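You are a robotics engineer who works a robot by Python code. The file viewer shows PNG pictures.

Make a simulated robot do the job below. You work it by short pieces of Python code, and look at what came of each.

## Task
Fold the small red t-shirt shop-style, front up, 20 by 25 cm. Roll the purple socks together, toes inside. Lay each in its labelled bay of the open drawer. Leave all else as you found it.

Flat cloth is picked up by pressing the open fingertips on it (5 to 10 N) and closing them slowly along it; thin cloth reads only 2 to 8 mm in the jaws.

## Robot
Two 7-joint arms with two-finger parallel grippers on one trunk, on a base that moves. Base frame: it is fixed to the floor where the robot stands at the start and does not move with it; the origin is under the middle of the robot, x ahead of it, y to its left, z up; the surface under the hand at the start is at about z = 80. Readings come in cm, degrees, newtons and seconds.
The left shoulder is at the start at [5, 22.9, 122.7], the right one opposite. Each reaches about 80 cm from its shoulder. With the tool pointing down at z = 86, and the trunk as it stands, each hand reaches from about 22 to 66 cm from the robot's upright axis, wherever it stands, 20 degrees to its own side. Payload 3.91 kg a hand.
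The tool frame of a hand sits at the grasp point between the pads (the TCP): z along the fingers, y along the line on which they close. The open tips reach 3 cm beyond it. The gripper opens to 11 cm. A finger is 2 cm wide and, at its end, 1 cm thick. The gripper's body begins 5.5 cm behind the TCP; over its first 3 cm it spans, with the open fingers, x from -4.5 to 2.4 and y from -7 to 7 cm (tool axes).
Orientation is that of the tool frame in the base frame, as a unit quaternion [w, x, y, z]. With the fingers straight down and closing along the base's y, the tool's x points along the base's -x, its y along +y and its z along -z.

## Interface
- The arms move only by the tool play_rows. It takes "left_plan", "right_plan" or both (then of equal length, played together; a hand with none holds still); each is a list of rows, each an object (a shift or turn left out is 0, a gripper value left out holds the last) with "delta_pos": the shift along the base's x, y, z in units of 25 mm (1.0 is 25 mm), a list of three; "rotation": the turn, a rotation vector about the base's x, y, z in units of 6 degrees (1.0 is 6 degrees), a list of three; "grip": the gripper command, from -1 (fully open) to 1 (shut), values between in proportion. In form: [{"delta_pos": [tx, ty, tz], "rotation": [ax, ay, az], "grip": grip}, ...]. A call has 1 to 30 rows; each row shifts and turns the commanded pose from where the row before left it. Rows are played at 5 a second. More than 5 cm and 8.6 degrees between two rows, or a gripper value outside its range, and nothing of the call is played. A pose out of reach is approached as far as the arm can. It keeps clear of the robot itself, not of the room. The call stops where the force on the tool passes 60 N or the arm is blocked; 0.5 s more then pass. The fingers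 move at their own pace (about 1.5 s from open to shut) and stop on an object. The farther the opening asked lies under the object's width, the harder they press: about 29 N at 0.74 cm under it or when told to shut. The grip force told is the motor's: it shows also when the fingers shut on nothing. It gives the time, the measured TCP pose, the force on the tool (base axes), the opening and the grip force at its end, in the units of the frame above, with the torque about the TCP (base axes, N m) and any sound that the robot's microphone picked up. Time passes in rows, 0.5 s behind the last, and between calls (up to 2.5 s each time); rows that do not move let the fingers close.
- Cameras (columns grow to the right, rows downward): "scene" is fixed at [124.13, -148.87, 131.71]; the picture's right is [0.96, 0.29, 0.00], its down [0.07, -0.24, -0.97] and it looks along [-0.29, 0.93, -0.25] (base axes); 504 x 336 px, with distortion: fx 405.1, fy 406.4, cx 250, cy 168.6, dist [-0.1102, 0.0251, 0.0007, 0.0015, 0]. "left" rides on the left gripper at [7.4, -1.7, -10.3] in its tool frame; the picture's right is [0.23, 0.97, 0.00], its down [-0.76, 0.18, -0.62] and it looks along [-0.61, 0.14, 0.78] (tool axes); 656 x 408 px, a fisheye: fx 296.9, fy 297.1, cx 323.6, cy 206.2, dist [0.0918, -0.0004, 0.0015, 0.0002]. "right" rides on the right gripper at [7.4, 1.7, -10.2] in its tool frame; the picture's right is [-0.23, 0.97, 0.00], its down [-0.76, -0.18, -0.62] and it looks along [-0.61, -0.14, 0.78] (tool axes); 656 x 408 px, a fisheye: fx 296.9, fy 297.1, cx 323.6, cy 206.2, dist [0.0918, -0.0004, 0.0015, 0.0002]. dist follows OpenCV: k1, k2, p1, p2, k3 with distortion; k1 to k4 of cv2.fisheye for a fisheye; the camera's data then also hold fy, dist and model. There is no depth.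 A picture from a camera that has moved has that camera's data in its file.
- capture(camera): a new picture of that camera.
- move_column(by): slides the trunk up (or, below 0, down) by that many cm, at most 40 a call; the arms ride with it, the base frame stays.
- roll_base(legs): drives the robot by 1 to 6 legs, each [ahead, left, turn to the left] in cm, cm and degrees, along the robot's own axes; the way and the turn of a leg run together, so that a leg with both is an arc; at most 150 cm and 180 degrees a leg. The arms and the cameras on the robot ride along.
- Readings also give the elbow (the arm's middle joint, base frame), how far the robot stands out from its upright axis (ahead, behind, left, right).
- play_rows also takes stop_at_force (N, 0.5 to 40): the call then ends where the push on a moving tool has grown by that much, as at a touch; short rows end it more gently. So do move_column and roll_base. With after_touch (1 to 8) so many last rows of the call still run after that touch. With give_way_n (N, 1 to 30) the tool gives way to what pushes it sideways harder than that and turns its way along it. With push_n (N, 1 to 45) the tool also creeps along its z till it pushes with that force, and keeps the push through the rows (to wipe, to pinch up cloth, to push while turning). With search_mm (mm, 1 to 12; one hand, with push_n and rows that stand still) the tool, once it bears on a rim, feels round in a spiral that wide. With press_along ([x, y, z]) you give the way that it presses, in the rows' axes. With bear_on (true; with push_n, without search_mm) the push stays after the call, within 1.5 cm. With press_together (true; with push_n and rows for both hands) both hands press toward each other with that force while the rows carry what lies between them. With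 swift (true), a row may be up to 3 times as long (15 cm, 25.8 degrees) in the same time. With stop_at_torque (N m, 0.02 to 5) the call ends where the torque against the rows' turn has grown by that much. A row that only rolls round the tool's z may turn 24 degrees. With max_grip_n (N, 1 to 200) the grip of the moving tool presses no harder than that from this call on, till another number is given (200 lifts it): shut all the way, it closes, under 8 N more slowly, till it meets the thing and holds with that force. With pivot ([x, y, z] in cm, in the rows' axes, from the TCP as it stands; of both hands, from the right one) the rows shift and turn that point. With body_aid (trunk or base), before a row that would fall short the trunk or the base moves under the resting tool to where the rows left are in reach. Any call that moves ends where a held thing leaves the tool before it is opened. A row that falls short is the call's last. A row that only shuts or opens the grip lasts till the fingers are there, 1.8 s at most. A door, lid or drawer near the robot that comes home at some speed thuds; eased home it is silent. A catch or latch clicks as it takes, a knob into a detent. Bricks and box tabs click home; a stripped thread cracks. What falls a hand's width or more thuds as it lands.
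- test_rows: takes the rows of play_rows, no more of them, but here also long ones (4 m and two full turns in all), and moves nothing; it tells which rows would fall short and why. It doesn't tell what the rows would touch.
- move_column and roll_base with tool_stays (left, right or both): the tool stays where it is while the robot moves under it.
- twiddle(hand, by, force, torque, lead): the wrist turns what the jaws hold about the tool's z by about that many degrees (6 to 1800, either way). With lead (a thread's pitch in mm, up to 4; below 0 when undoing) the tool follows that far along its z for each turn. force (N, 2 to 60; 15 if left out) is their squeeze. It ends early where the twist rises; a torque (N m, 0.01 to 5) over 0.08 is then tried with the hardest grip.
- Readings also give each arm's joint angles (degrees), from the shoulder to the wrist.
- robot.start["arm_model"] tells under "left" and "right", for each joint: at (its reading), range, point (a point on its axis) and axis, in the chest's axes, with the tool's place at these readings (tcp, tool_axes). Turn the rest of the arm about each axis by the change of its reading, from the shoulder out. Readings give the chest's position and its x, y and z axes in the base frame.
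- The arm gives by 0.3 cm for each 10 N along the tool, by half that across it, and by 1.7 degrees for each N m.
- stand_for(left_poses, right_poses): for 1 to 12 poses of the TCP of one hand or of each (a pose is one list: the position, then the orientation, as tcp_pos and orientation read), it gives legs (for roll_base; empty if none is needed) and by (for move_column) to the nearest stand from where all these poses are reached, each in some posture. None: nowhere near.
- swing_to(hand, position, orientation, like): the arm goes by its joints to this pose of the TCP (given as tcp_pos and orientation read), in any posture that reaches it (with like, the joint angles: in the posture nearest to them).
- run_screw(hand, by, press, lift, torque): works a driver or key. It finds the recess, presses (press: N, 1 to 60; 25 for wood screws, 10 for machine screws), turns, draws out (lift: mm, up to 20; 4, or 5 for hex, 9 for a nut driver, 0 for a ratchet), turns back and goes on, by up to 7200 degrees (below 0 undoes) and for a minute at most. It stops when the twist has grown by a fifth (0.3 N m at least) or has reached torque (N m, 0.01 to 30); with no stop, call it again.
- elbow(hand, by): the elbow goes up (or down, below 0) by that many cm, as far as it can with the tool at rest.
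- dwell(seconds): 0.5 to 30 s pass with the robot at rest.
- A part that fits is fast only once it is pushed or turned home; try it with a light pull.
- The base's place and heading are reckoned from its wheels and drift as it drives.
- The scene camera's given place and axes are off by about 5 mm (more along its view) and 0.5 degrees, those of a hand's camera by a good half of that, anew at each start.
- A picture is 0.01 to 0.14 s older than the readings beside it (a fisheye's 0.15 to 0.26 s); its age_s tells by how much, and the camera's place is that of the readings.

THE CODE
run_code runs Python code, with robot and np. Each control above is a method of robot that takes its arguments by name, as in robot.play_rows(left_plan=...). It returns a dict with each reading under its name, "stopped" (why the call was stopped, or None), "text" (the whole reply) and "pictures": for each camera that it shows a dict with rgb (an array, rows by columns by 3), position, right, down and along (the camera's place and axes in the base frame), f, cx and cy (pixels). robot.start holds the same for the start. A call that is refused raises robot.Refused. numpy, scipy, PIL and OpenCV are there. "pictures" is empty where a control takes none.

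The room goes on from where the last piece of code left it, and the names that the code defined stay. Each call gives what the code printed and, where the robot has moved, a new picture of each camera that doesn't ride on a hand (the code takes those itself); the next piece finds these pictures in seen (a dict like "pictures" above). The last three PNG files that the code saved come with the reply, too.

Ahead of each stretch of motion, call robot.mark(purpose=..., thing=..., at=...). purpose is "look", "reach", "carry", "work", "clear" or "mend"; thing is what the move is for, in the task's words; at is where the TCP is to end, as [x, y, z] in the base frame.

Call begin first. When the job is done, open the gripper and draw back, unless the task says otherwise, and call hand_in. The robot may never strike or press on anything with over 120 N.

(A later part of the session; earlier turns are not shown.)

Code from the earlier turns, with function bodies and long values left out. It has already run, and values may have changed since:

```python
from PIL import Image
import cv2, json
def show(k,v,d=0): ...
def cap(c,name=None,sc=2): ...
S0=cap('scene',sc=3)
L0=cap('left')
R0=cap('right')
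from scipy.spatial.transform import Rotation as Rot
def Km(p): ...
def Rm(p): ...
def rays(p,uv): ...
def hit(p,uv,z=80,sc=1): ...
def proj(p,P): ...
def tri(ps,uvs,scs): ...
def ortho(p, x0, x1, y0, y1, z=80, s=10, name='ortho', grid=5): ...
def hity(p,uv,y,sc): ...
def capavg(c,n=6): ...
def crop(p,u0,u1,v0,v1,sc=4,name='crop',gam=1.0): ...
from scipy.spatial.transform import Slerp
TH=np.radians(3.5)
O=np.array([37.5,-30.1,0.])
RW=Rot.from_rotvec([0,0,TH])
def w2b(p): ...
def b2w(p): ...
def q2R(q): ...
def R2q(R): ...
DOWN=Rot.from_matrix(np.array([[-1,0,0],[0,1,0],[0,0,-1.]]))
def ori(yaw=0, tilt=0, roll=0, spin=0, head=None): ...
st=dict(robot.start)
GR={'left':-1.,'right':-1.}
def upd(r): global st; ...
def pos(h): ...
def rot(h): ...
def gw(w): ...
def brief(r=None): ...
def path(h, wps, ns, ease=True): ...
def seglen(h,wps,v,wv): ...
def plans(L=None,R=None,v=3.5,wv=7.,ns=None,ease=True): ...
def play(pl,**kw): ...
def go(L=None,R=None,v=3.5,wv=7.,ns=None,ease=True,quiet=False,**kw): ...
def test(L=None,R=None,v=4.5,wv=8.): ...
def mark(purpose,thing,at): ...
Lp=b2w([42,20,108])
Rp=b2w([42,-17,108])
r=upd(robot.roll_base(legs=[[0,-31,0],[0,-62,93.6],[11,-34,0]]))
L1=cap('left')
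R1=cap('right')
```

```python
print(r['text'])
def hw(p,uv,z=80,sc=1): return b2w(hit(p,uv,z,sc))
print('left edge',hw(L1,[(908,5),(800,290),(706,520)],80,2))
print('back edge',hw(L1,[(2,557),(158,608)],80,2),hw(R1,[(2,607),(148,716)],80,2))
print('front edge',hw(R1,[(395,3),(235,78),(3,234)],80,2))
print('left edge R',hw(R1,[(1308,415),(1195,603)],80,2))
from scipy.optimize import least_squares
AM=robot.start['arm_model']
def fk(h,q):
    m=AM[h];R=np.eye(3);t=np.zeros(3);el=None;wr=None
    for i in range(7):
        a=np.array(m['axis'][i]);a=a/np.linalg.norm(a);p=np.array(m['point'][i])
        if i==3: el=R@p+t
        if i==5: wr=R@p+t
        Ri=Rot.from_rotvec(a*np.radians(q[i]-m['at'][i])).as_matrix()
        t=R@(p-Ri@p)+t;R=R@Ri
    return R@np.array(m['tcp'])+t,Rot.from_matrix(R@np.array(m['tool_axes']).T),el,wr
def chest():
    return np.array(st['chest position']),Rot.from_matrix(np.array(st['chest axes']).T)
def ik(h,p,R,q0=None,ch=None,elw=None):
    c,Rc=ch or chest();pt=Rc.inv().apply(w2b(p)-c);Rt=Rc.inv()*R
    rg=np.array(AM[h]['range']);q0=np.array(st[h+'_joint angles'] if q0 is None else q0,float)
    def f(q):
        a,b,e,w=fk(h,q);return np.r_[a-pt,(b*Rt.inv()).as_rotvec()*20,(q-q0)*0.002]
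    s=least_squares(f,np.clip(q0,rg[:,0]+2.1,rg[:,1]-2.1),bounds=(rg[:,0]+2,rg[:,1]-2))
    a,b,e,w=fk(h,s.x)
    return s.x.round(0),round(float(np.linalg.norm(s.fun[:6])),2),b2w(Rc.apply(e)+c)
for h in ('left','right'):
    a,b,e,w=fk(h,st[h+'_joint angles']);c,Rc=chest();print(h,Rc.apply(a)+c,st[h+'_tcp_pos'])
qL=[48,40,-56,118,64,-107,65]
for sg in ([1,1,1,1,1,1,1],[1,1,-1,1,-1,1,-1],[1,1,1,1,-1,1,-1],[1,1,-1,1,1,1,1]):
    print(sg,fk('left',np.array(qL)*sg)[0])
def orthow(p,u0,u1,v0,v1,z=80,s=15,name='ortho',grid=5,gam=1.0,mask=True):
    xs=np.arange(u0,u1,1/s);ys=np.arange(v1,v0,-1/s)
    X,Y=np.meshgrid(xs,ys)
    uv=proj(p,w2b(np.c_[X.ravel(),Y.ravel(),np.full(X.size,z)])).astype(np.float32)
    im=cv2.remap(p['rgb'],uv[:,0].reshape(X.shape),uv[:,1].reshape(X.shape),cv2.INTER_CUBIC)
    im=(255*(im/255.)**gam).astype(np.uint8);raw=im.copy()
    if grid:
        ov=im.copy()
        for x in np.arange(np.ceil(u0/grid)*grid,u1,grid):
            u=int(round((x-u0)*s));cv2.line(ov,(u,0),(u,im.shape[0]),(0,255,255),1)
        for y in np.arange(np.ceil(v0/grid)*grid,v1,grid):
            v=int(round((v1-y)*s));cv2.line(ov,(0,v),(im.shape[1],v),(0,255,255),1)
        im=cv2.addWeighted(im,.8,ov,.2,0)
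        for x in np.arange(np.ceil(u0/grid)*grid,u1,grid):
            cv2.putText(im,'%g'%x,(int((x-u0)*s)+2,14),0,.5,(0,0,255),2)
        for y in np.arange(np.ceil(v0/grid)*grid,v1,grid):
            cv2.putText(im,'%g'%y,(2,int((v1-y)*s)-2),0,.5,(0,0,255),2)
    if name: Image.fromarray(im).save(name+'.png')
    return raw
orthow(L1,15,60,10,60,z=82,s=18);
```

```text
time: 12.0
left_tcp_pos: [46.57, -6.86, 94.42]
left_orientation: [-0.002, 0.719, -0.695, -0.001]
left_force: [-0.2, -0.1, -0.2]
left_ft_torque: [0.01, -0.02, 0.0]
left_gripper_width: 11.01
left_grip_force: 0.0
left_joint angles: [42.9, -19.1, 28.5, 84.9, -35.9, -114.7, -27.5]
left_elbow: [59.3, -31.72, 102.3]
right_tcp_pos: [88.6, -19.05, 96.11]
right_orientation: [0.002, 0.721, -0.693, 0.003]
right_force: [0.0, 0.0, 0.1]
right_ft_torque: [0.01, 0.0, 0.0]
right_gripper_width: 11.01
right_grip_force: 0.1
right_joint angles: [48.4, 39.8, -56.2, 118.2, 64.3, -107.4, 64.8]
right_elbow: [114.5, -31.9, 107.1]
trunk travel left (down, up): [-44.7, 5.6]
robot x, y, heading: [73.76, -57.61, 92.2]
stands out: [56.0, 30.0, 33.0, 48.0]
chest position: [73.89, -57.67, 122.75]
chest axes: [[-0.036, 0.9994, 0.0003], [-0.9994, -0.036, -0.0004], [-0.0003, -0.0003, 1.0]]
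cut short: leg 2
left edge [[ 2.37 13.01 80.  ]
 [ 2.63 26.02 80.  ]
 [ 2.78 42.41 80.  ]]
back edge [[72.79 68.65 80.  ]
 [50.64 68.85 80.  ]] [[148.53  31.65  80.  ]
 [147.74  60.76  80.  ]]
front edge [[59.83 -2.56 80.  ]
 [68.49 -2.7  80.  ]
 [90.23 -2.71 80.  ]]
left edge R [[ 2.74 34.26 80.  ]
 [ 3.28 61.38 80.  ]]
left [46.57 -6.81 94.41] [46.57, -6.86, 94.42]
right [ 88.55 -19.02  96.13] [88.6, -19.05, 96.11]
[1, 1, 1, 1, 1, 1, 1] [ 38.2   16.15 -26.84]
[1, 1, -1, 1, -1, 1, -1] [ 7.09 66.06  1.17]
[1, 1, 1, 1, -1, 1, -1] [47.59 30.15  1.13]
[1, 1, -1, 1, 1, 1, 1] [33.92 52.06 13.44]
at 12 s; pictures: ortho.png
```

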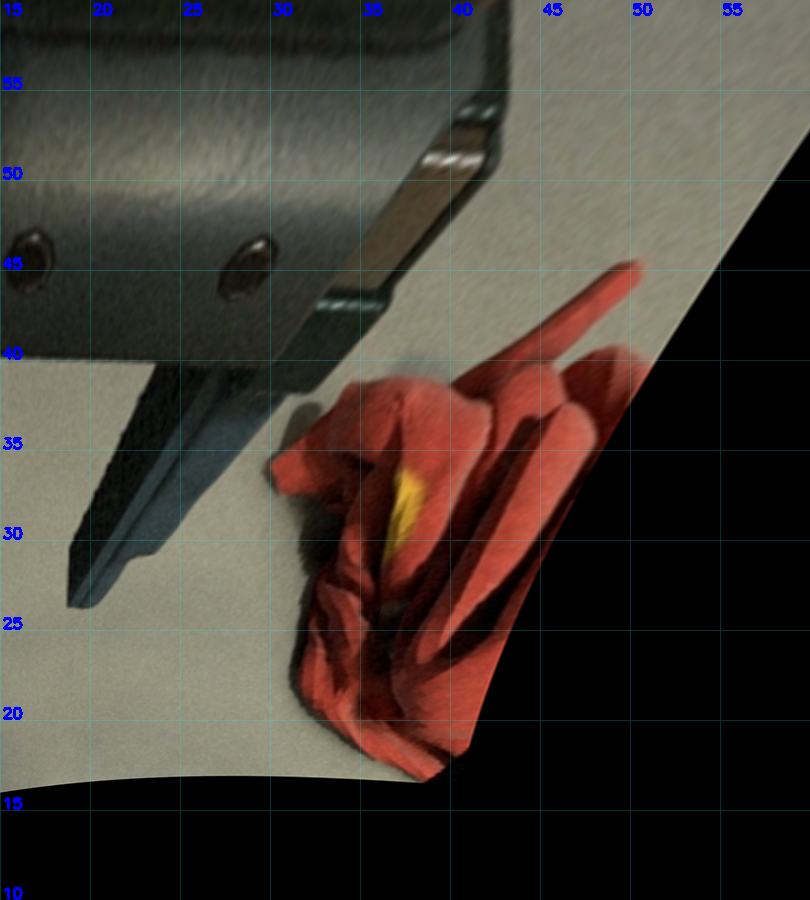

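```python
O=w2b([2.2,-2.4,0]);TH=TH-np.radians(0.5);RW=Rot.from_rotvec([0,0,TH])
brief()
pL=[26,20,103];RL=ori(-28,5);pR=[46,17,103];RR=ori(25,5)
qL,e,el=ik('left',pL,RL,q0=[48,40,-56,100,64,-100,65]);print(qL,e,el)
print(ik('right',pR,RR))
test(R=[(pR,RR)]);
```

```text
left [ 8.05 25.11 94.42] z-axis [ 0.  0. -1.] F [-0.2, -0.1, -0.2] w 11.01 gf 0.0 q [  43  -19   28   85  -36 -115  -28] el [ 19.46  -0.38 102.3 ]
right [49.39 10.74 96.11] z-axis [ 0.   -0.01 -1.  ] F [0.0, 0.0, 0.1] w 11.01 gf 0.1 q [  48   40  -56  118   64 -107   65] el [ 74.58  -3.45 107.1 ]
t 12.0 base [ 32.55 -26.99] -0.8 chest z 122.75
[  66.   23.  -61.   98.   67. -107.   38.] 0.0 [ -0.06   5.69 111.91]
(array([  62.,   32.,  -57.,  108.,   68., -109.,   38.]), 0.0, array([ 71.06,   1.78, 110.87]))
every row is in reach
at 12 s; pictures: scene
```

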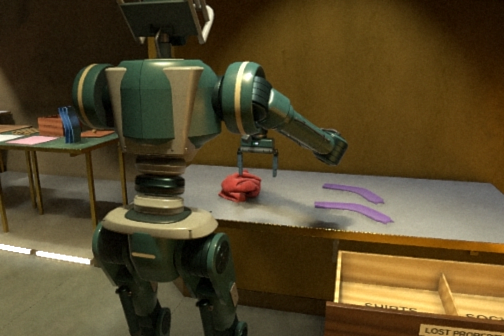

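```python
mark('reach','red t-shirt',pL)
r=upd(robot.swing_to(hand='left',position=w2b(pL).tolist(),orientation=R2q(RL),like=[66,28,-61,98,67,-105,38]));brief(r)
mark('reach','red t-shirt',pR)
go(R=[(pR,RR)])
def capr(c,name=None,sc=2,gam=0.85):
    p=robot.capture(camera=c)['pictures'][c]
    a=(255*(p['rgb']/255.)**gam).astype(np.uint8)
    Image.fromarray(a).resize((int(a.shape[1]*sc),int(a.shape[0]*sc)),Image.LANCZOS).save((name or c)+'.png');return p
L2=capr('left');R2=capr('right')
```

```text
left [ 26.03  19.95 102.98] z-axis [ 0.05  0.08 -1.  ] F [0.6, 1.2, -0.5] w 11.01 gf 0.0 q [  70   25  -66   98   70 -103   39] el [ -0.91   6.01 113.7 ]
right [49.44 10.76 96.1 ] z-axis [ 0.   -0.01 -1.  ] F [0.0, 0.3, 0.0] w 11.01 gf 0.0 q [  48   40  -56  118   64 -108   65] el [ 74.59  -3.35 107.  ]
t 15.3 base [ 32.58 -26.99] -0.8 chest z 122.72
left [ 26.    19.99 102.98] z-axis [ 0.05  0.08 -1.  ] F [0.0, 1.0, -0.3] w 11.01 gf 0.0 q [  70   25  -66   98   70 -103   39] el [ -0.91   6.01 113.7 ]
right [ 45.98  16.99 103.07] z-axis [-0.04  0.08 -1.  ] F [-0.2, -0.4, 0.0] w 11.01 gf 0.1 q [  69   35  -66  108   74 -102   41] el [ 72.48   2.27 114.22]
t 16.8 base [ 32.58 -26.99] -0.8 chest z 122.76
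  > right joints allow a turn about the tool's z of: [130.0, -210.0]
at 17 s; pictures: scene, left.png, right.png
```

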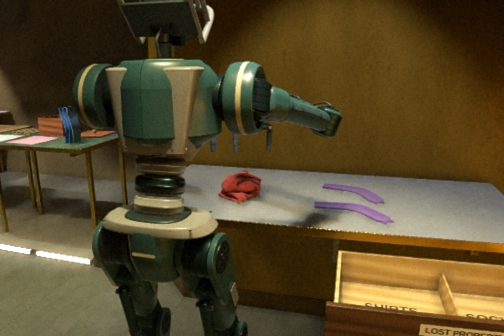

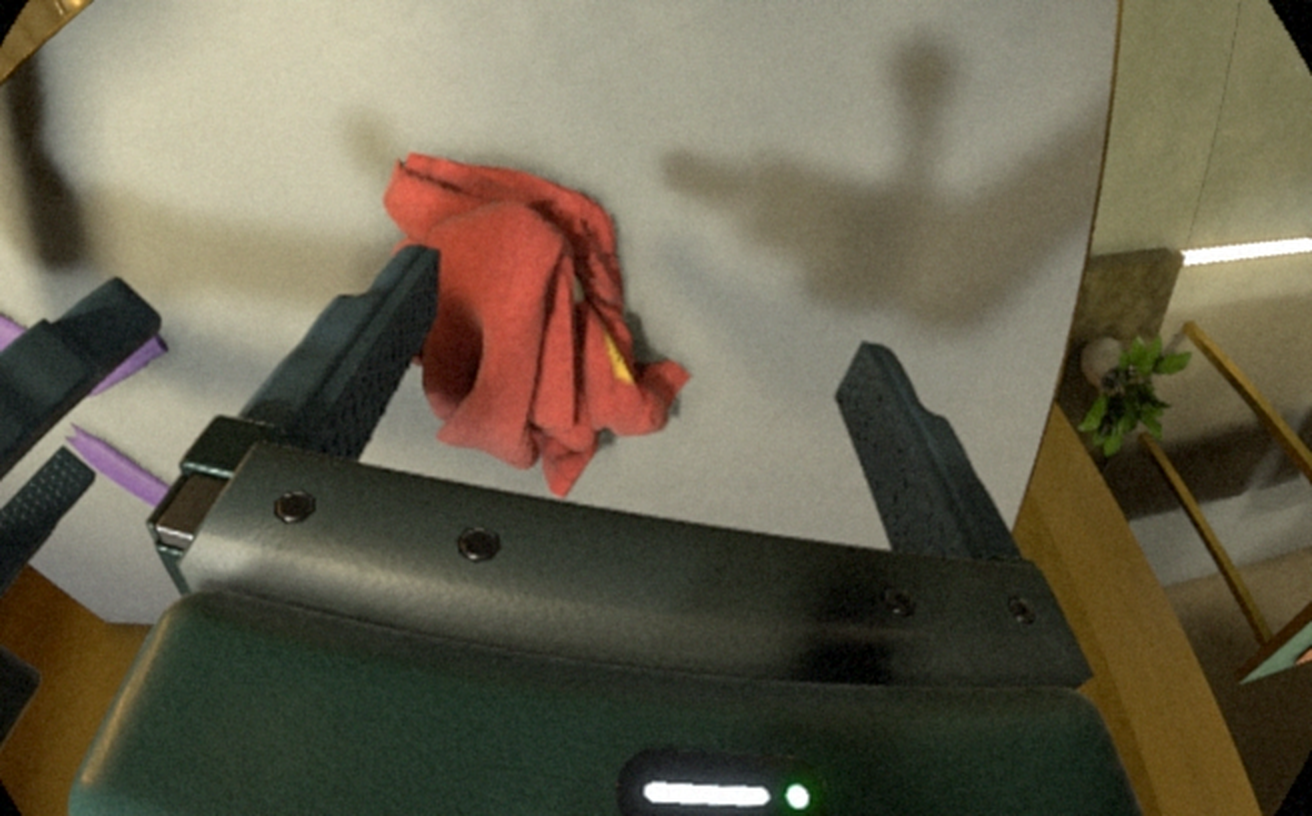

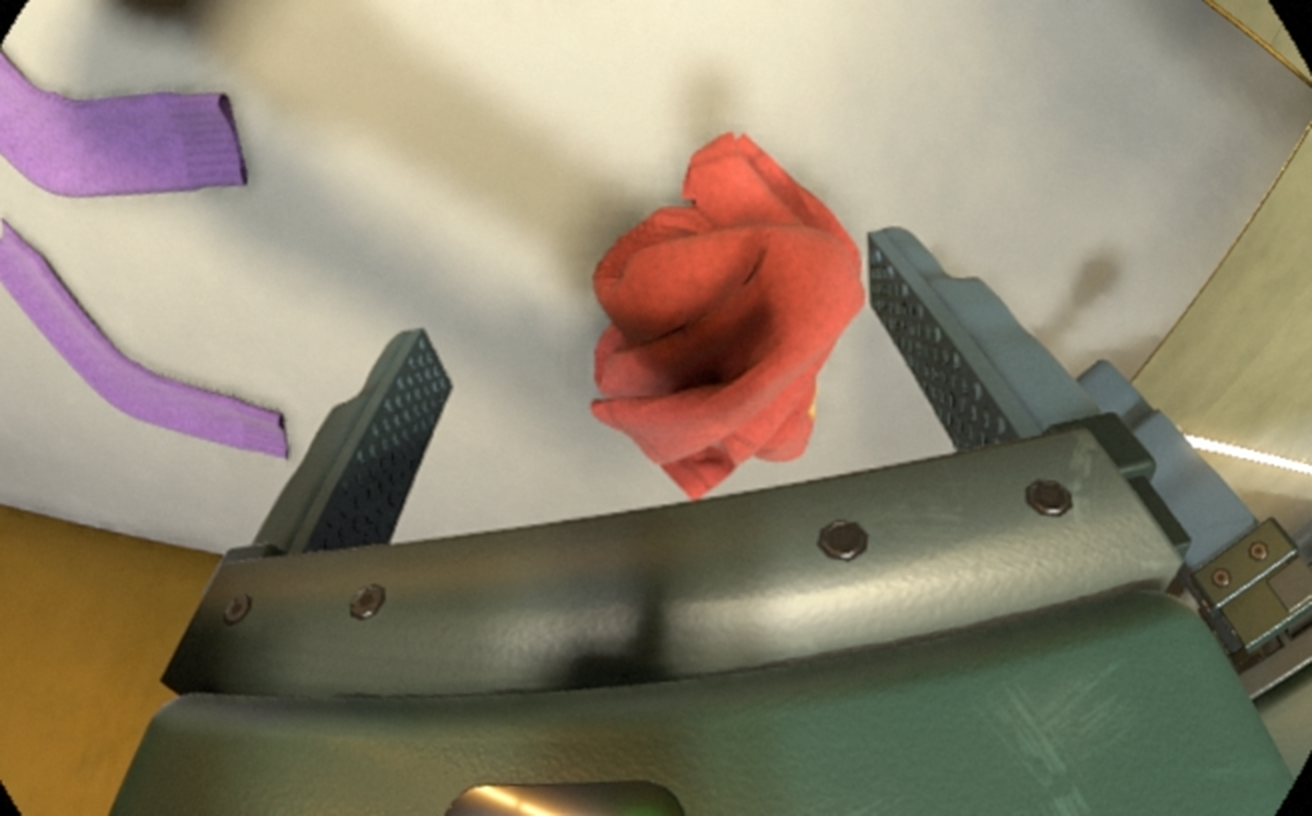

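```python
L2=capavg('left',8);R2=capavg('right',8)
def enh(p,u0,u1,v0,v1,sc=6,name='crop',k=1.5):
    a=p['rgb'][v0:v1,u0:u1].astype(np.float32)
    a=cv2.resize(a,None,fx=sc,fy=sc,interpolation=cv2.INTER_CUBIC)
    b=cv2.GaussianBlur(a,(0,0),sc*3);a=a+k*(a-b)
    a=(255*(np.clip(a,0,255)/255.)**.85).astype(np.uint8)
    for u in range((u0//20+1)*20,u1,20): cv2.putText(a,str(u),((u-u0)*sc,12),0,.45,(0,0,255),1);cv2.line(a,((u-u0)*sc,0),((u-u0)*sc,20),(0,0,255),1)
    for v in range((v0//20+1)*20,v1,20): cv2.putText(a,str(v),(0,(v-v0)*sc),0,.45,(0,0,255),1);cv2.line(a,(0,(v-v0)*sc),(30,(v-v0)*sc),(0,0,255),1)
    Image.fromarray(a).save(name+'.png')
enh(L2,180,360,60,260,5,'a',1);enh(R2,280,450,55,260,5,'b',1)
def triw(ps,uvs,sc=2):
    P=tri(ps,uvs,[sc]*len(ps));return b2w(P),[np.round(proj(p,P)[0]*sc-np.array(uv),0) for p,uv in zip(ps,uvs)]
print('far spike',triw([L2,R2,L1],[(563,497),(697,499),(45,452)]))
print('right tip',triw([L2,R2],[(438,437),(591,407)]))
print('near',triw([L2,R2],[(410,154),(741,134)]))
print('left tip',triw([L2,L1],[(689,376),(237,362)]))
```

```text
far spike (array([37.49, 40.03, 87.81]), [array([ 1., -8.]), array([-3., 10.]), array([-1., -5.])])
right tip (array([45.61, 35.29, 84.91]), [array([-1., -8.]), array([-2.,  8.])])
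near (array([40.29, 17.98, 79.95]), [array([ -3., -11.]), array([-4., 10.])])
left tip (array([28.45, 38.05, 80.75]), [array([-1., -3.]), array([-1.,  3.])])
at 17 s; pictures: a.png, b.png
```

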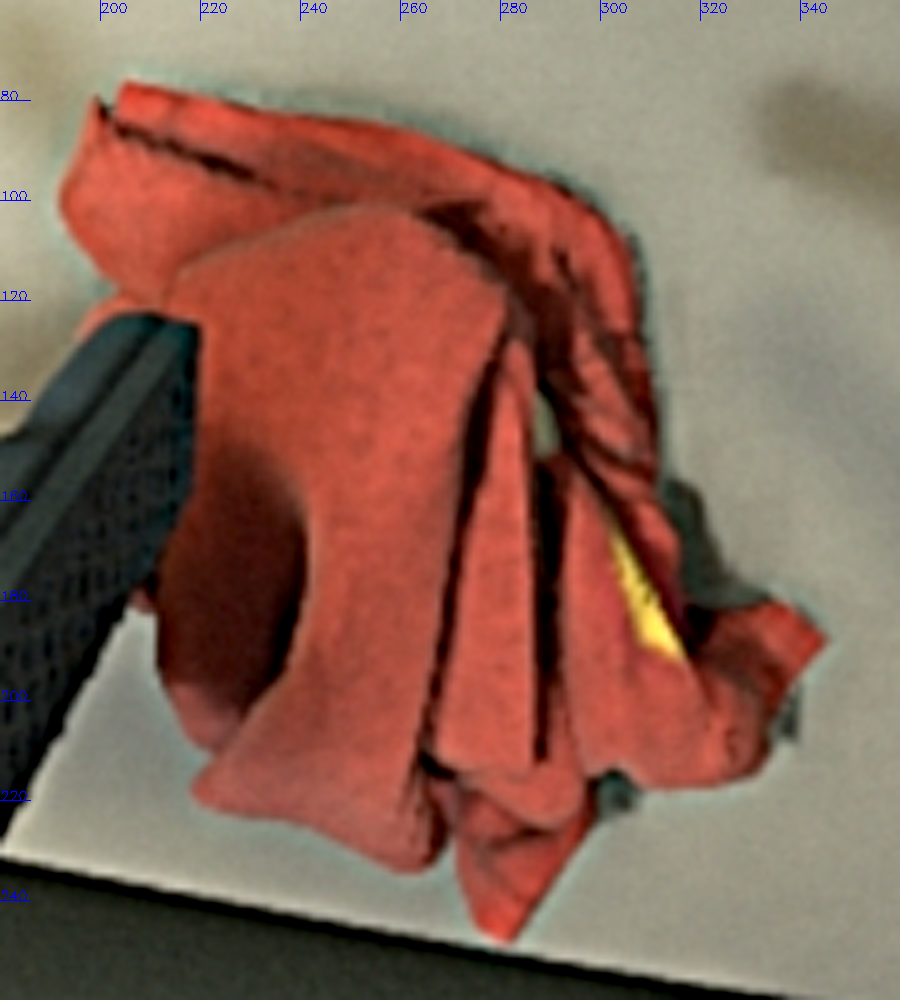

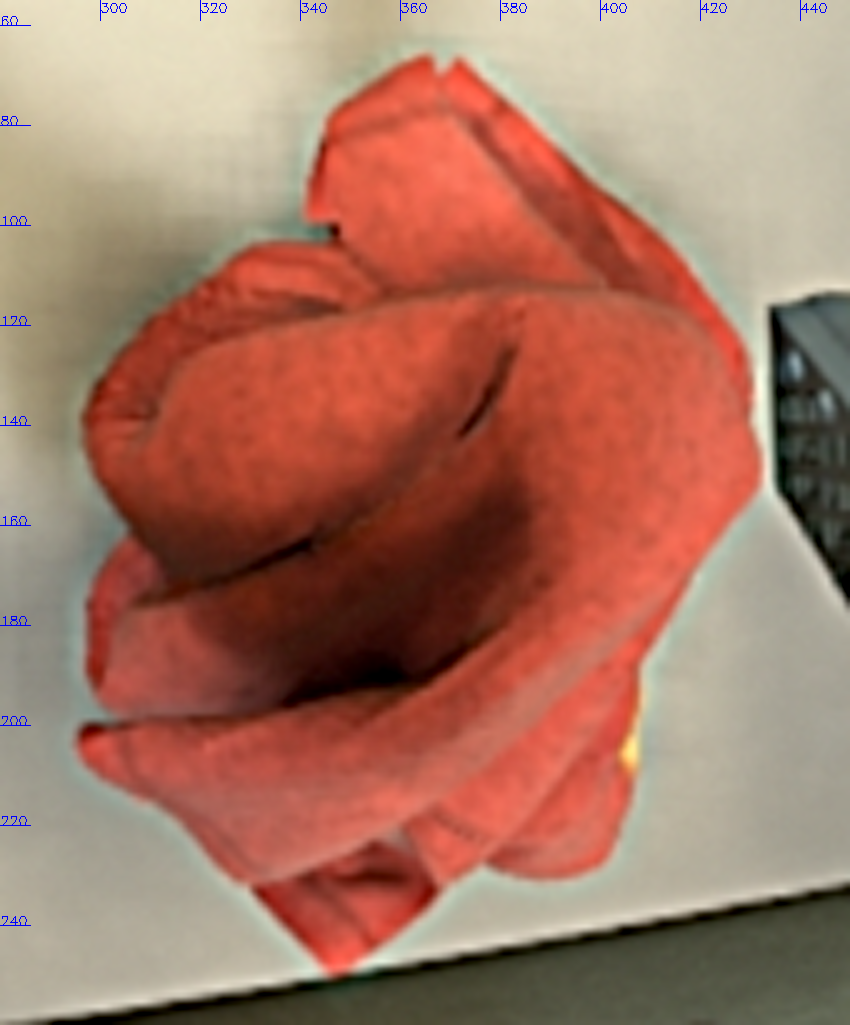

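```python
L2=capavg('left',16)
def gray(p,u0,u1,v0,v1,sc=8,name='crop',k=2.,lo=None):
    a=p['rgb'][v0:v1,u0:u1].astype(np.float32)
    g=np.log(a@np.array([.5,.35,.15])+8)
    g=cv2.resize(g,None,fx=sc,fy=sc,interpolation=cv2.INTER_CUBIC)
    b=cv2.GaussianBlur(g,(0,0),sc*4);g=g+k*(g-b)
    l,h=np.percentile(g,[1,99]);a=(np.clip((g-l)/(h-l),0,1)*255).astype(np.uint8)
    Image.fromarray(a).save(name+'.png')
gray(L2,255,355,90,255,7,'a',1.5)
enh(L1,0,130,0,235,5,'b',1)
enh(L0,15,150,170,300,7,'c',1)
```

```text
at 17 s; pictures: a.png, b.png, c.png
```

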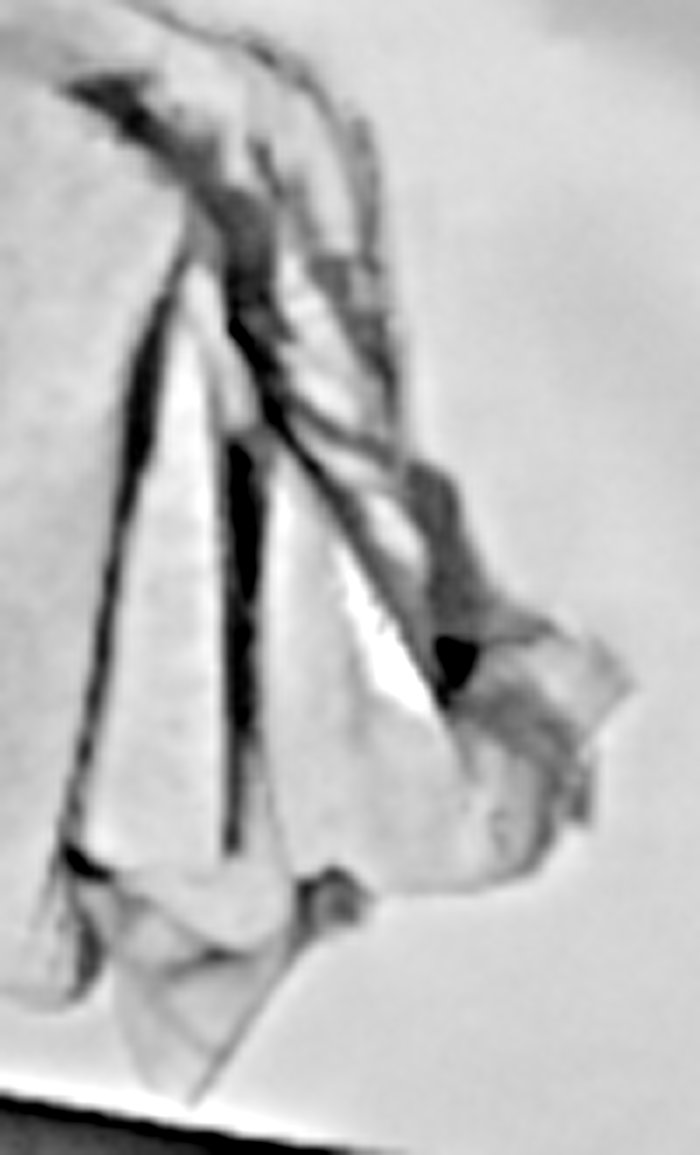

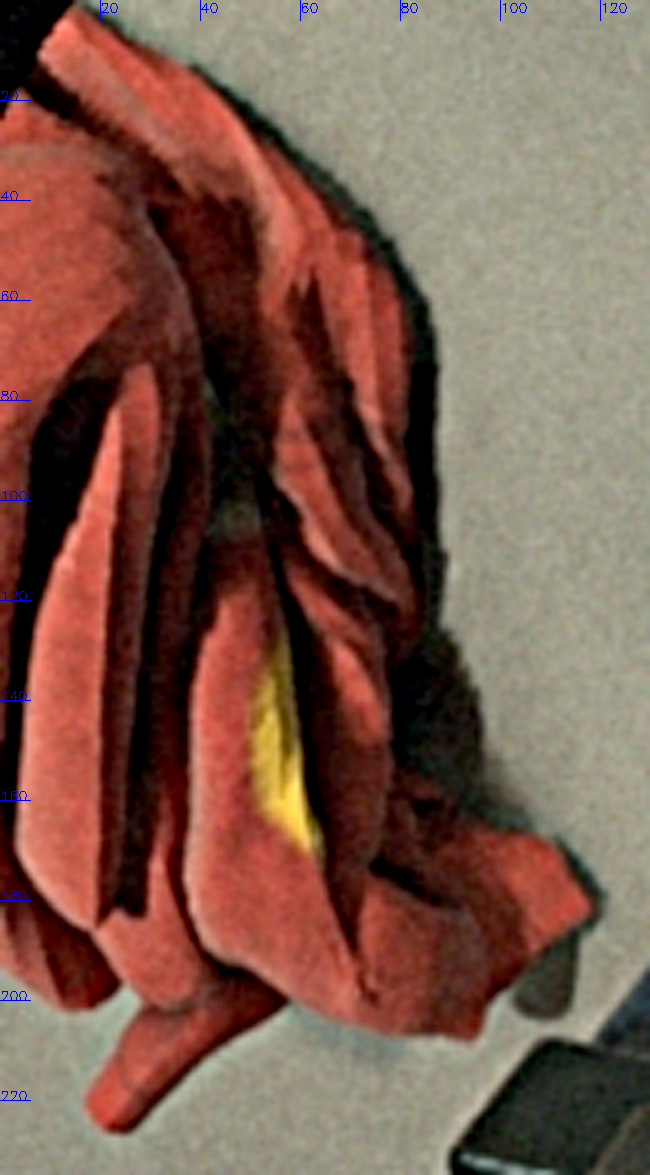

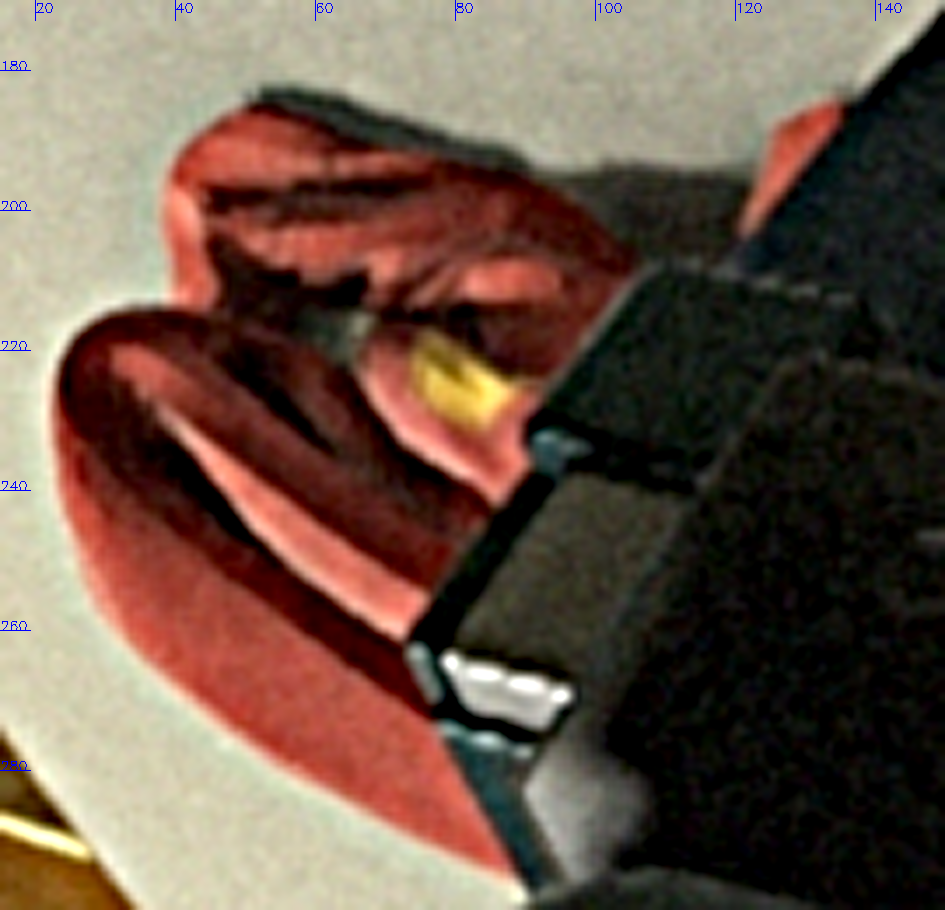

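```python
a=orthow(L2,22,52,12,46,z=81,s=24,name='a',grid=2)
b=orthow(R2,22,52,12,46,z=81,s=24,name='b',grid=2)
# where the finger tips should be in the pictures
for h,p in (('left',L2),('right',R2)):
    T=np.array(st[h+'_tcp_pos']);R=rot(h)
    pts=[[sx,sy*5.5,3] for sy in (-1,1) for sx in (1,-1)]
    print(h,(proj(p,T+R.apply(pts))*2).round(0).tolist())
print(hw(L2,[(167,349)],80.3,2),hw(R2,[(246,184)],80.3,2))
print(hw(L2,[(68,438)],80.3,2),hw(R2,[(287,457)],80.3,2))
```

```text
left [[437.0, 240.0], [434.0, 311.0], [858.0, 328.0], [829.0, 387.0]]
right [[439.0, 334.0], [468.0, 392.0], [860.0, 246.0], [862.0, 316.0]]
[[68.92 25.07 80.3 ]] [[68.99 24.57 80.3 ]]
[[94.49 30.19 80.3 ]] [[71.   49.98 80.3 ]]
at 17 s; pictures: a.png, b.png
```

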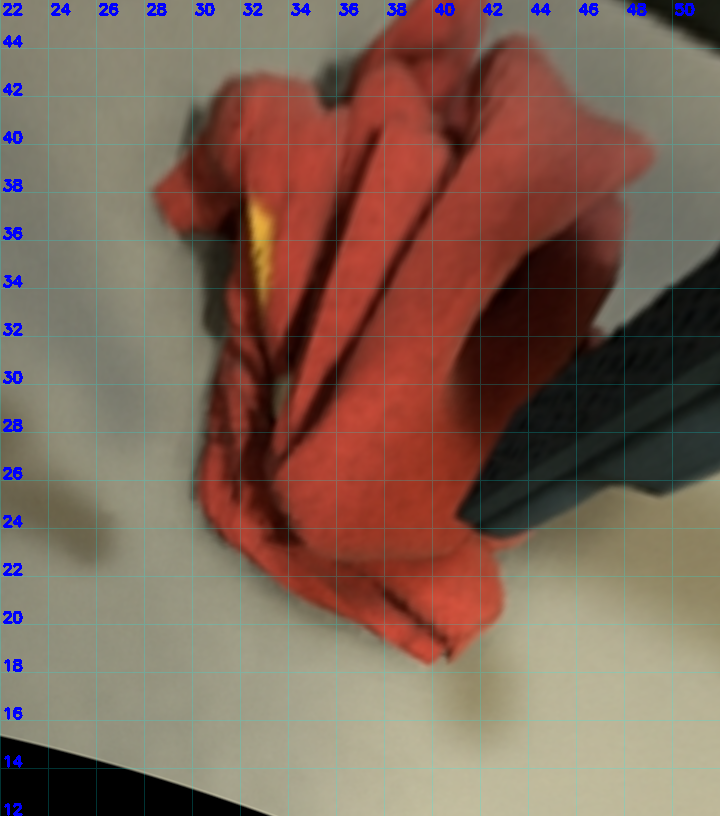

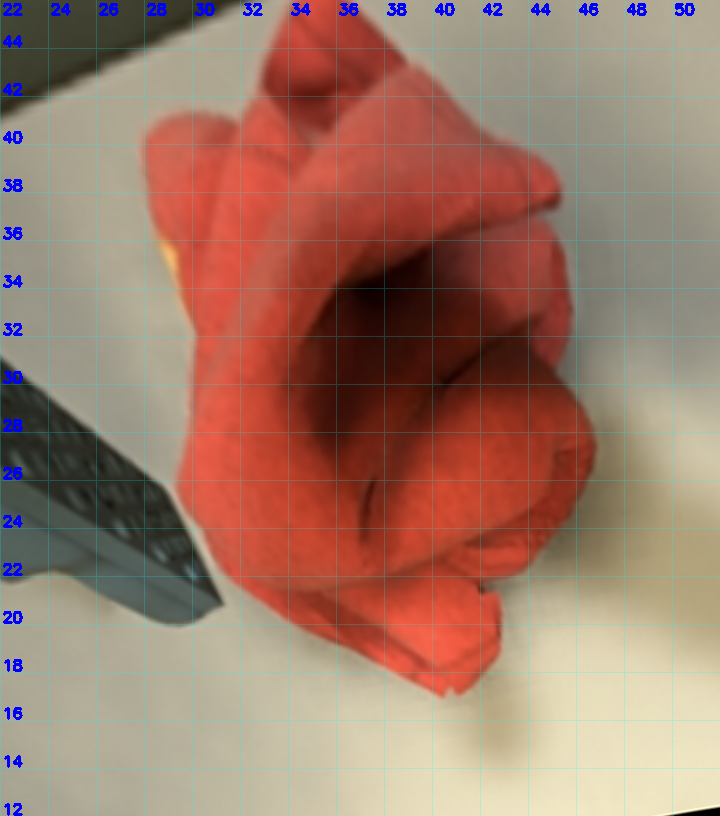

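```python
CO={'left':(2.5,4.5),'right':(-2.3,-5.3),'scene':(0,0)}
def fix(p,c):
    p=dict(p)
    if not p.get('fixed'): p['cx']+=CO[c][0];p['cy']+=CO[c][1];p['fixed']=True;p['cam']=c
    return p
def capavg(c,n=6):
    ps=[robot.capture(camera=c)['pictures'][c] for i in range(n+1)][1:]
    p=dict(ps[-1]);p['rgb']=np.mean([q['rgb'] for q in ps],0).astype(np.uint8);return fix(p,c)
def capr(c,name=None,sc=2,gam=0.85,n=4,flip=False):
    p=capavg(c,n);a=(255*(p['rgb']/255.)**gam).astype(np.uint8)
    if flip: a=a[::-1,::-1]
    Image.fromarray(a).resize((int(a.shape[1]*sc),int(a.shape[0]*sc)),Image.LANCZOS).save((name or c)+'.png');return p
L0,L1,L2=[fix(p,'left') for p in (L0,L1,L2)];R0,R1,R2=[fix(p,'right') for p in (R0,R1,R2)]
print('far spike',triw([L2,R2,L1],[(563,497),(697,499),(45,452)]))
print('near',triw([L2,R2],[(410,154),(741,134)]))
print('left tip',triw([L2,L1],[(689,376),(237,362)]),triw([L2,L1],[(676,361),(222,336)]))
print(hw(L2,[(167,349)],80.3,2),hw(R2,[(246,184)],80.3,2))
c,Rc=chest();ch=(c+RW.apply([0,6,0]),Rc)
print(ik('left',[29.3,37,83],ori(-80,0),ch=ch),ik('right',[40.6,19.4,83],ori(60,0),ch=ch))
for v in (5,20,35,45):
  for (t,rl) in ((30,0),(0,45),(30,45)):
    print(v,t,rl,ik('left',[10,v,132],ori(-90,t,rl),ch=ch),ik('right',[56,v,132],ori(90,t,-rl),ch=ch))
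```

```text
far spike (array([37.34, 39.36, 88.21]), [array([ 4., -1.]), array([-2., -2.]), array([-4.,  0.])])
near (array([40.04, 17.77, 80.69]), [array([-1., -3.]), array([-1.,  2.])])
left tip (array([28.63, 37.37, 80.69]), [array([-1., -1.]), array([-1.,  1.])]) (array([29.18, 35.78, 80.78]), [array([-1., -2.]), array([-1.,  1.])])
[[68.66 24.17 80.3 ]] [[68.78 25.27 80.3 ]]
(array([ 65.,  -3., -77.,  31.,  65., -76., -45.]), 0.01, array([ 14.01,  12.43, 110.17])) (array([ 56.,  26., -85.,  95.,  59., -83.,   9.]), 0.0, array([ 67.74,   7.41, 106.88]))
5 30 0 (array([  87.,   60.,  -23.,  119.,  138., -113.,   -5.]), 0.0, array([-16.16,   1.15, 123.72])) (array([  87.,   59.,  -25.,  118.,  137., -113.,   -8.]), 0.0, array([ 82.03,   0.06, 123.83]))
5 0 45 (array([ 126.,   63.,  -50.,  142.,  113., -113.,   -8.]), 0.0, array([-16.82,  -3.48, 132.78])) (array([ 122.,   62.,  -48.,  141.,  111., -113.,   -9.]), 0.0, array([ 82.66,  -4.17, 132.2 ]))
5 30 45 (array([103.,  91., -37., 140., 125., -80., -38.]), 0.0, array([-21.08, -14.98, 124.44])) (array([100.,  90., -36., 139., 124., -79., -40.]), 0.0, array([ 86.74, -16.1 , 124.58]))
20 30 0 (array([  95.,   51.,  -46.,   93.,  120., -113.,  -30.]), 0.0, array([-12.95,   5.06, 126.09])) (array([  96.,   49.,  -47.,   91.,  119., -113.,  -31.]), 0.0, array([ 78.55,   4.33, 126.36]))
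20 0 45 (array([  98.,   53.,  -46.,  125.,   79., -113.,  -28.]), 0.0, array([-13.6 ,   4.16, 126.96])) (array([  99.,   52.,  -48.,  124.,   79., -111.,  -29.]), 0.0, array([ 79.7 ,   2.79, 127.32]))
20 30 45 (array([ 71.,  55., -15., 122.,  92., -97., -44.]), 0.0, array([-14.99,   2.39, 118.57])) (array([ 75.,  59., -22., 120.,  94., -91., -45.]), 0.0, array([ 82.1 ,  -0.24, 120.09]))
35 30 0 (array([ 107.,   31.,  -64.,   47.,  107., -113.,  -59.]), 0.0, array([ -4.17,  10.56, 131.57])) (array([ 108.,   28.,  -65.,   42.,  108., -113.,  -62.]), 0.01, array([ 69.12,   9.96, 132.19]))
35 0 45 (array([100.,  44., -60.,  97.,  65., -97., -45.]), 0.0, array([ -9.95,   7.66, 127.75])) (array([101.,  43., -62.,  95.,  67., -94., -45.]), 0.0, array([ 75.74,   6.65, 128.35]))
35 30 45 (array([ 83.,  47., -37.,  92.,  83., -85., -62.]), 0.0, array([-11.51,   6.77, 121.62])) (array([ 85.,  46., -41.,  90.,  85., -83., -63.]), 0.0, array([ 77.42,   5.8 , 122.34]))
45 30 0 (array([ 112.,   13.,  -58.,    8.,   88., -107.,  -82.]), 4.06, array([  5.31,  12.46, 135.07])) (array([ 111.,   11.,  -55.,    8.,   86., -106.,  -82.]), 4.6, array([ 60.48,  11.73, 134.98]))
45 0 45 (array([103.,  33., -67.,  69.,  63., -85., -57.]), 0.0, array([ -4.82,  10.81, 129.5 ])) (array([104.,  30., -68.,  67.,  64., -83., -58.]), 0.0, array([ 70.28,  10.02, 130.08]))
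45 30 45 (array([ 91.,  35., -45.,  63.,  81., -80., -78.]), 0.0, array([ -6.07,  10.87, 124.8 ])) (array([ 93.,  32., -47.,  60.,  83., -79., -79.]), 0.0, array([ 71.58,  10.14, 125.53]))
at 17 s; pictures: none, as the robot has not moved
```

```python
def tipat(tip,R,back=0.): return np.array(tip,float)-RW.inv().apply(R.apply([0,0,3+back]))
RL=ori(-85,8);RR=ori(60,5)
tL=[29.7,37.0,80];tR=[40.4,19.5,80]
mark('reach','red t-shirt',tipat(tL,RL))
upd(robot.roll_base(legs=[[6,0,0]]))
go(L=[(tipat(tL,RL,8),RL,gw(5.5))],R=[(tipat(tR,RR,8),RR,gw(5.2))])
L3=capr('left');R3=capr('right')
```

```text
left [28.11 36.81 90.93] z-axis [ 0.14  0.01 -0.99] F [0.7, 2.6, -1.6] w 5.49 gf 0.0 q [ 68  11 -73  55  70 -82 -43] el [  6.65  13.24 111.81]
right [41.21 19.01 91.  ] z-axis [-0.08  0.05 -1.  ] F [0.1, -1.0, 0.0] w 5.16 gf 0.2 q [ 59  31 -78 108  63 -88  12] el [ 70.64   7.27 109.01]
t 20.5 base [ 32.9  -20.83] -1.3 chest z 122.75
  > left joints allow a turn about the tool's z of: [130.0, -220.0]
  > right joints allow a turn about the tool's z of: [180.0, -190.0]
at 20 s; pictures: scene, left.png, right.png
```

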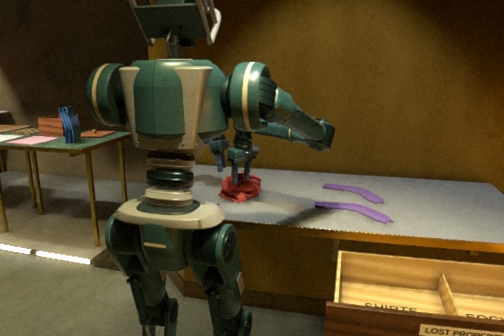

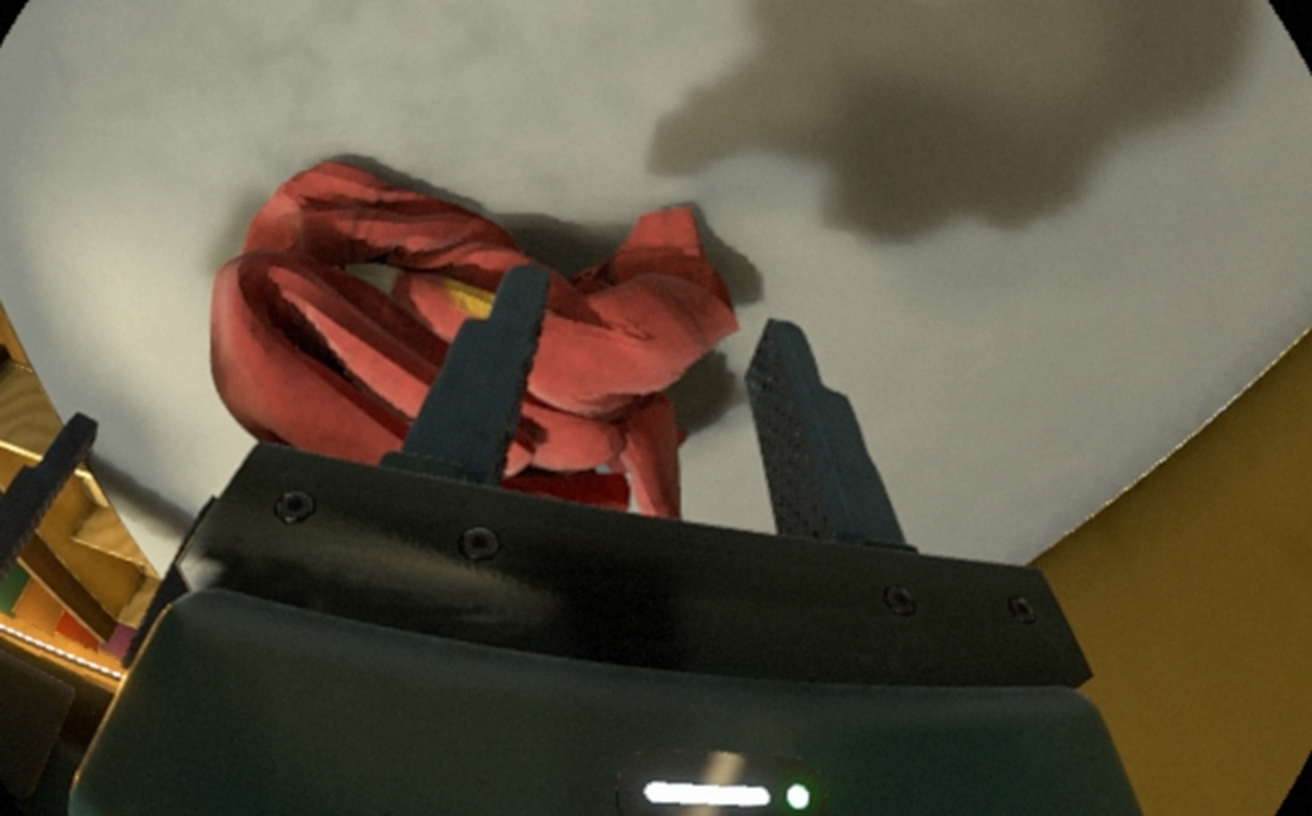

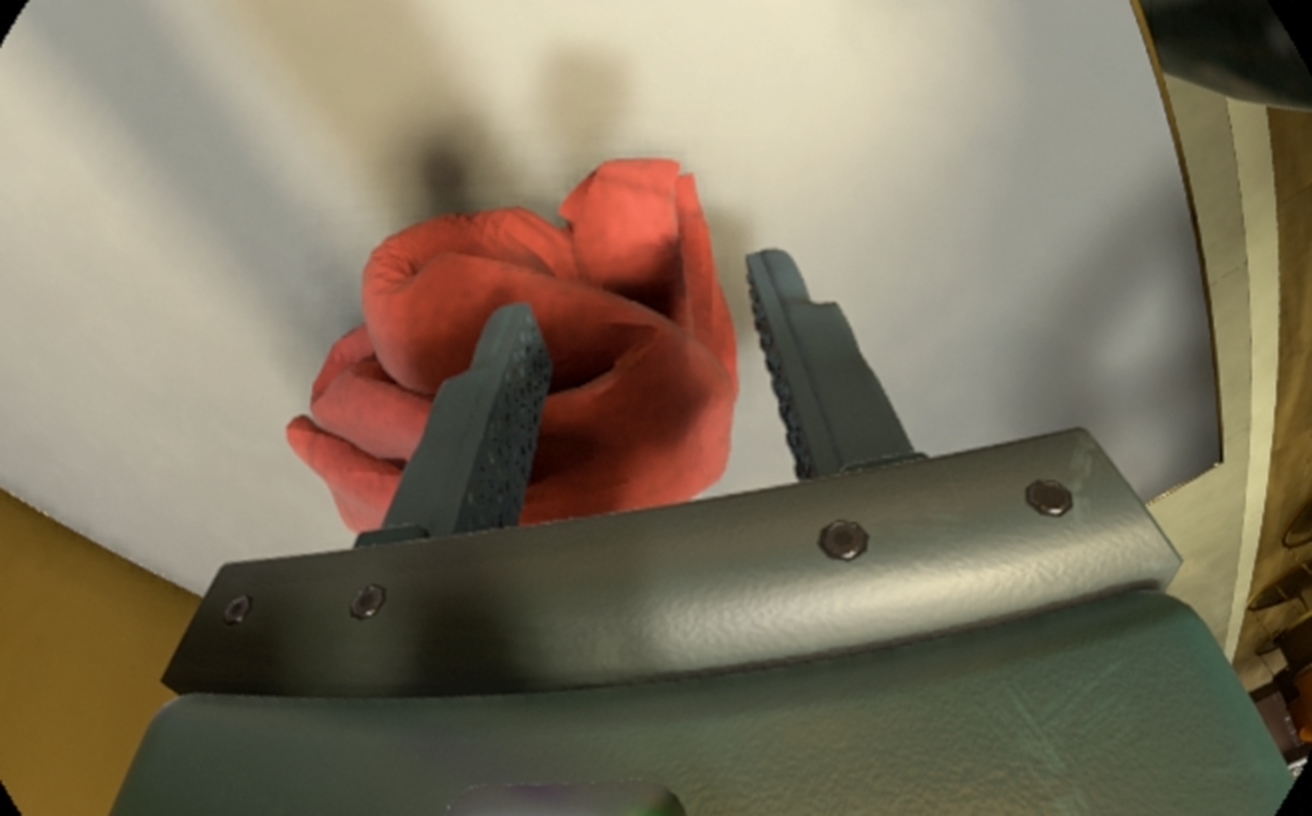

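```python
def overlay(p,tip,R,w,name,box=None,sc=4,k=0.8):
    a=p['rgb'].astype(np.float32);a=cv2.resize(a,None,fx=sc,fy=sc,interpolation=cv2.INTER_CUBIC)
    a=a+k*(a-cv2.GaussianBlur(a,(0,0),sc*3));a=(255*(np.clip(a,0,255)/255.)**.8).astype(np.uint8)
    T=w2b(tip)
    for s in (-1,1):
        pts=T+R.apply([[1,s*w/2,0],[-1,s*w/2,0],[-1,s*(w/2+1),0],[1,s*(w/2+1),0]])
        cv2.polylines(a,[((proj(p,pts)+.5)*sc).astype(np.int32)],True,(0,255,0),1)
    c=proj(p,T)[0]
    if box is None: box=(int(c[0]-130),int(c[0]+130),max(0,int(c[1]-80)),int(c[1]+130))
    Image.fromarray(a[box[2]*sc:box[3]*sc,max(0,box[0])*sc:box[1]*sc]).save(name+'.png')
overlay(L3,tL,RL,5.5,'a');overlay(R3,tR,RR,5.2,'b')
print(triw([L3,L1],[(738,325),(190,412)]),triw([L3,L1],[(693,207),(237,362)]),triw([R3,R2],[(680,162),(731,133)]))
```

```text
(array([32.53, 41.46, 80.99]), [array([-4.,  3.]), array([3., 0.])]) (array([28.96, 38.11, 79.79]), [array([-7.,  6.]), array([5., 2.])]) (array([40.81, 17.45, 80.85]), [array([-2.,  7.]), array([-3., -5.])])
at 20 s; pictures: a.png, b.png
```

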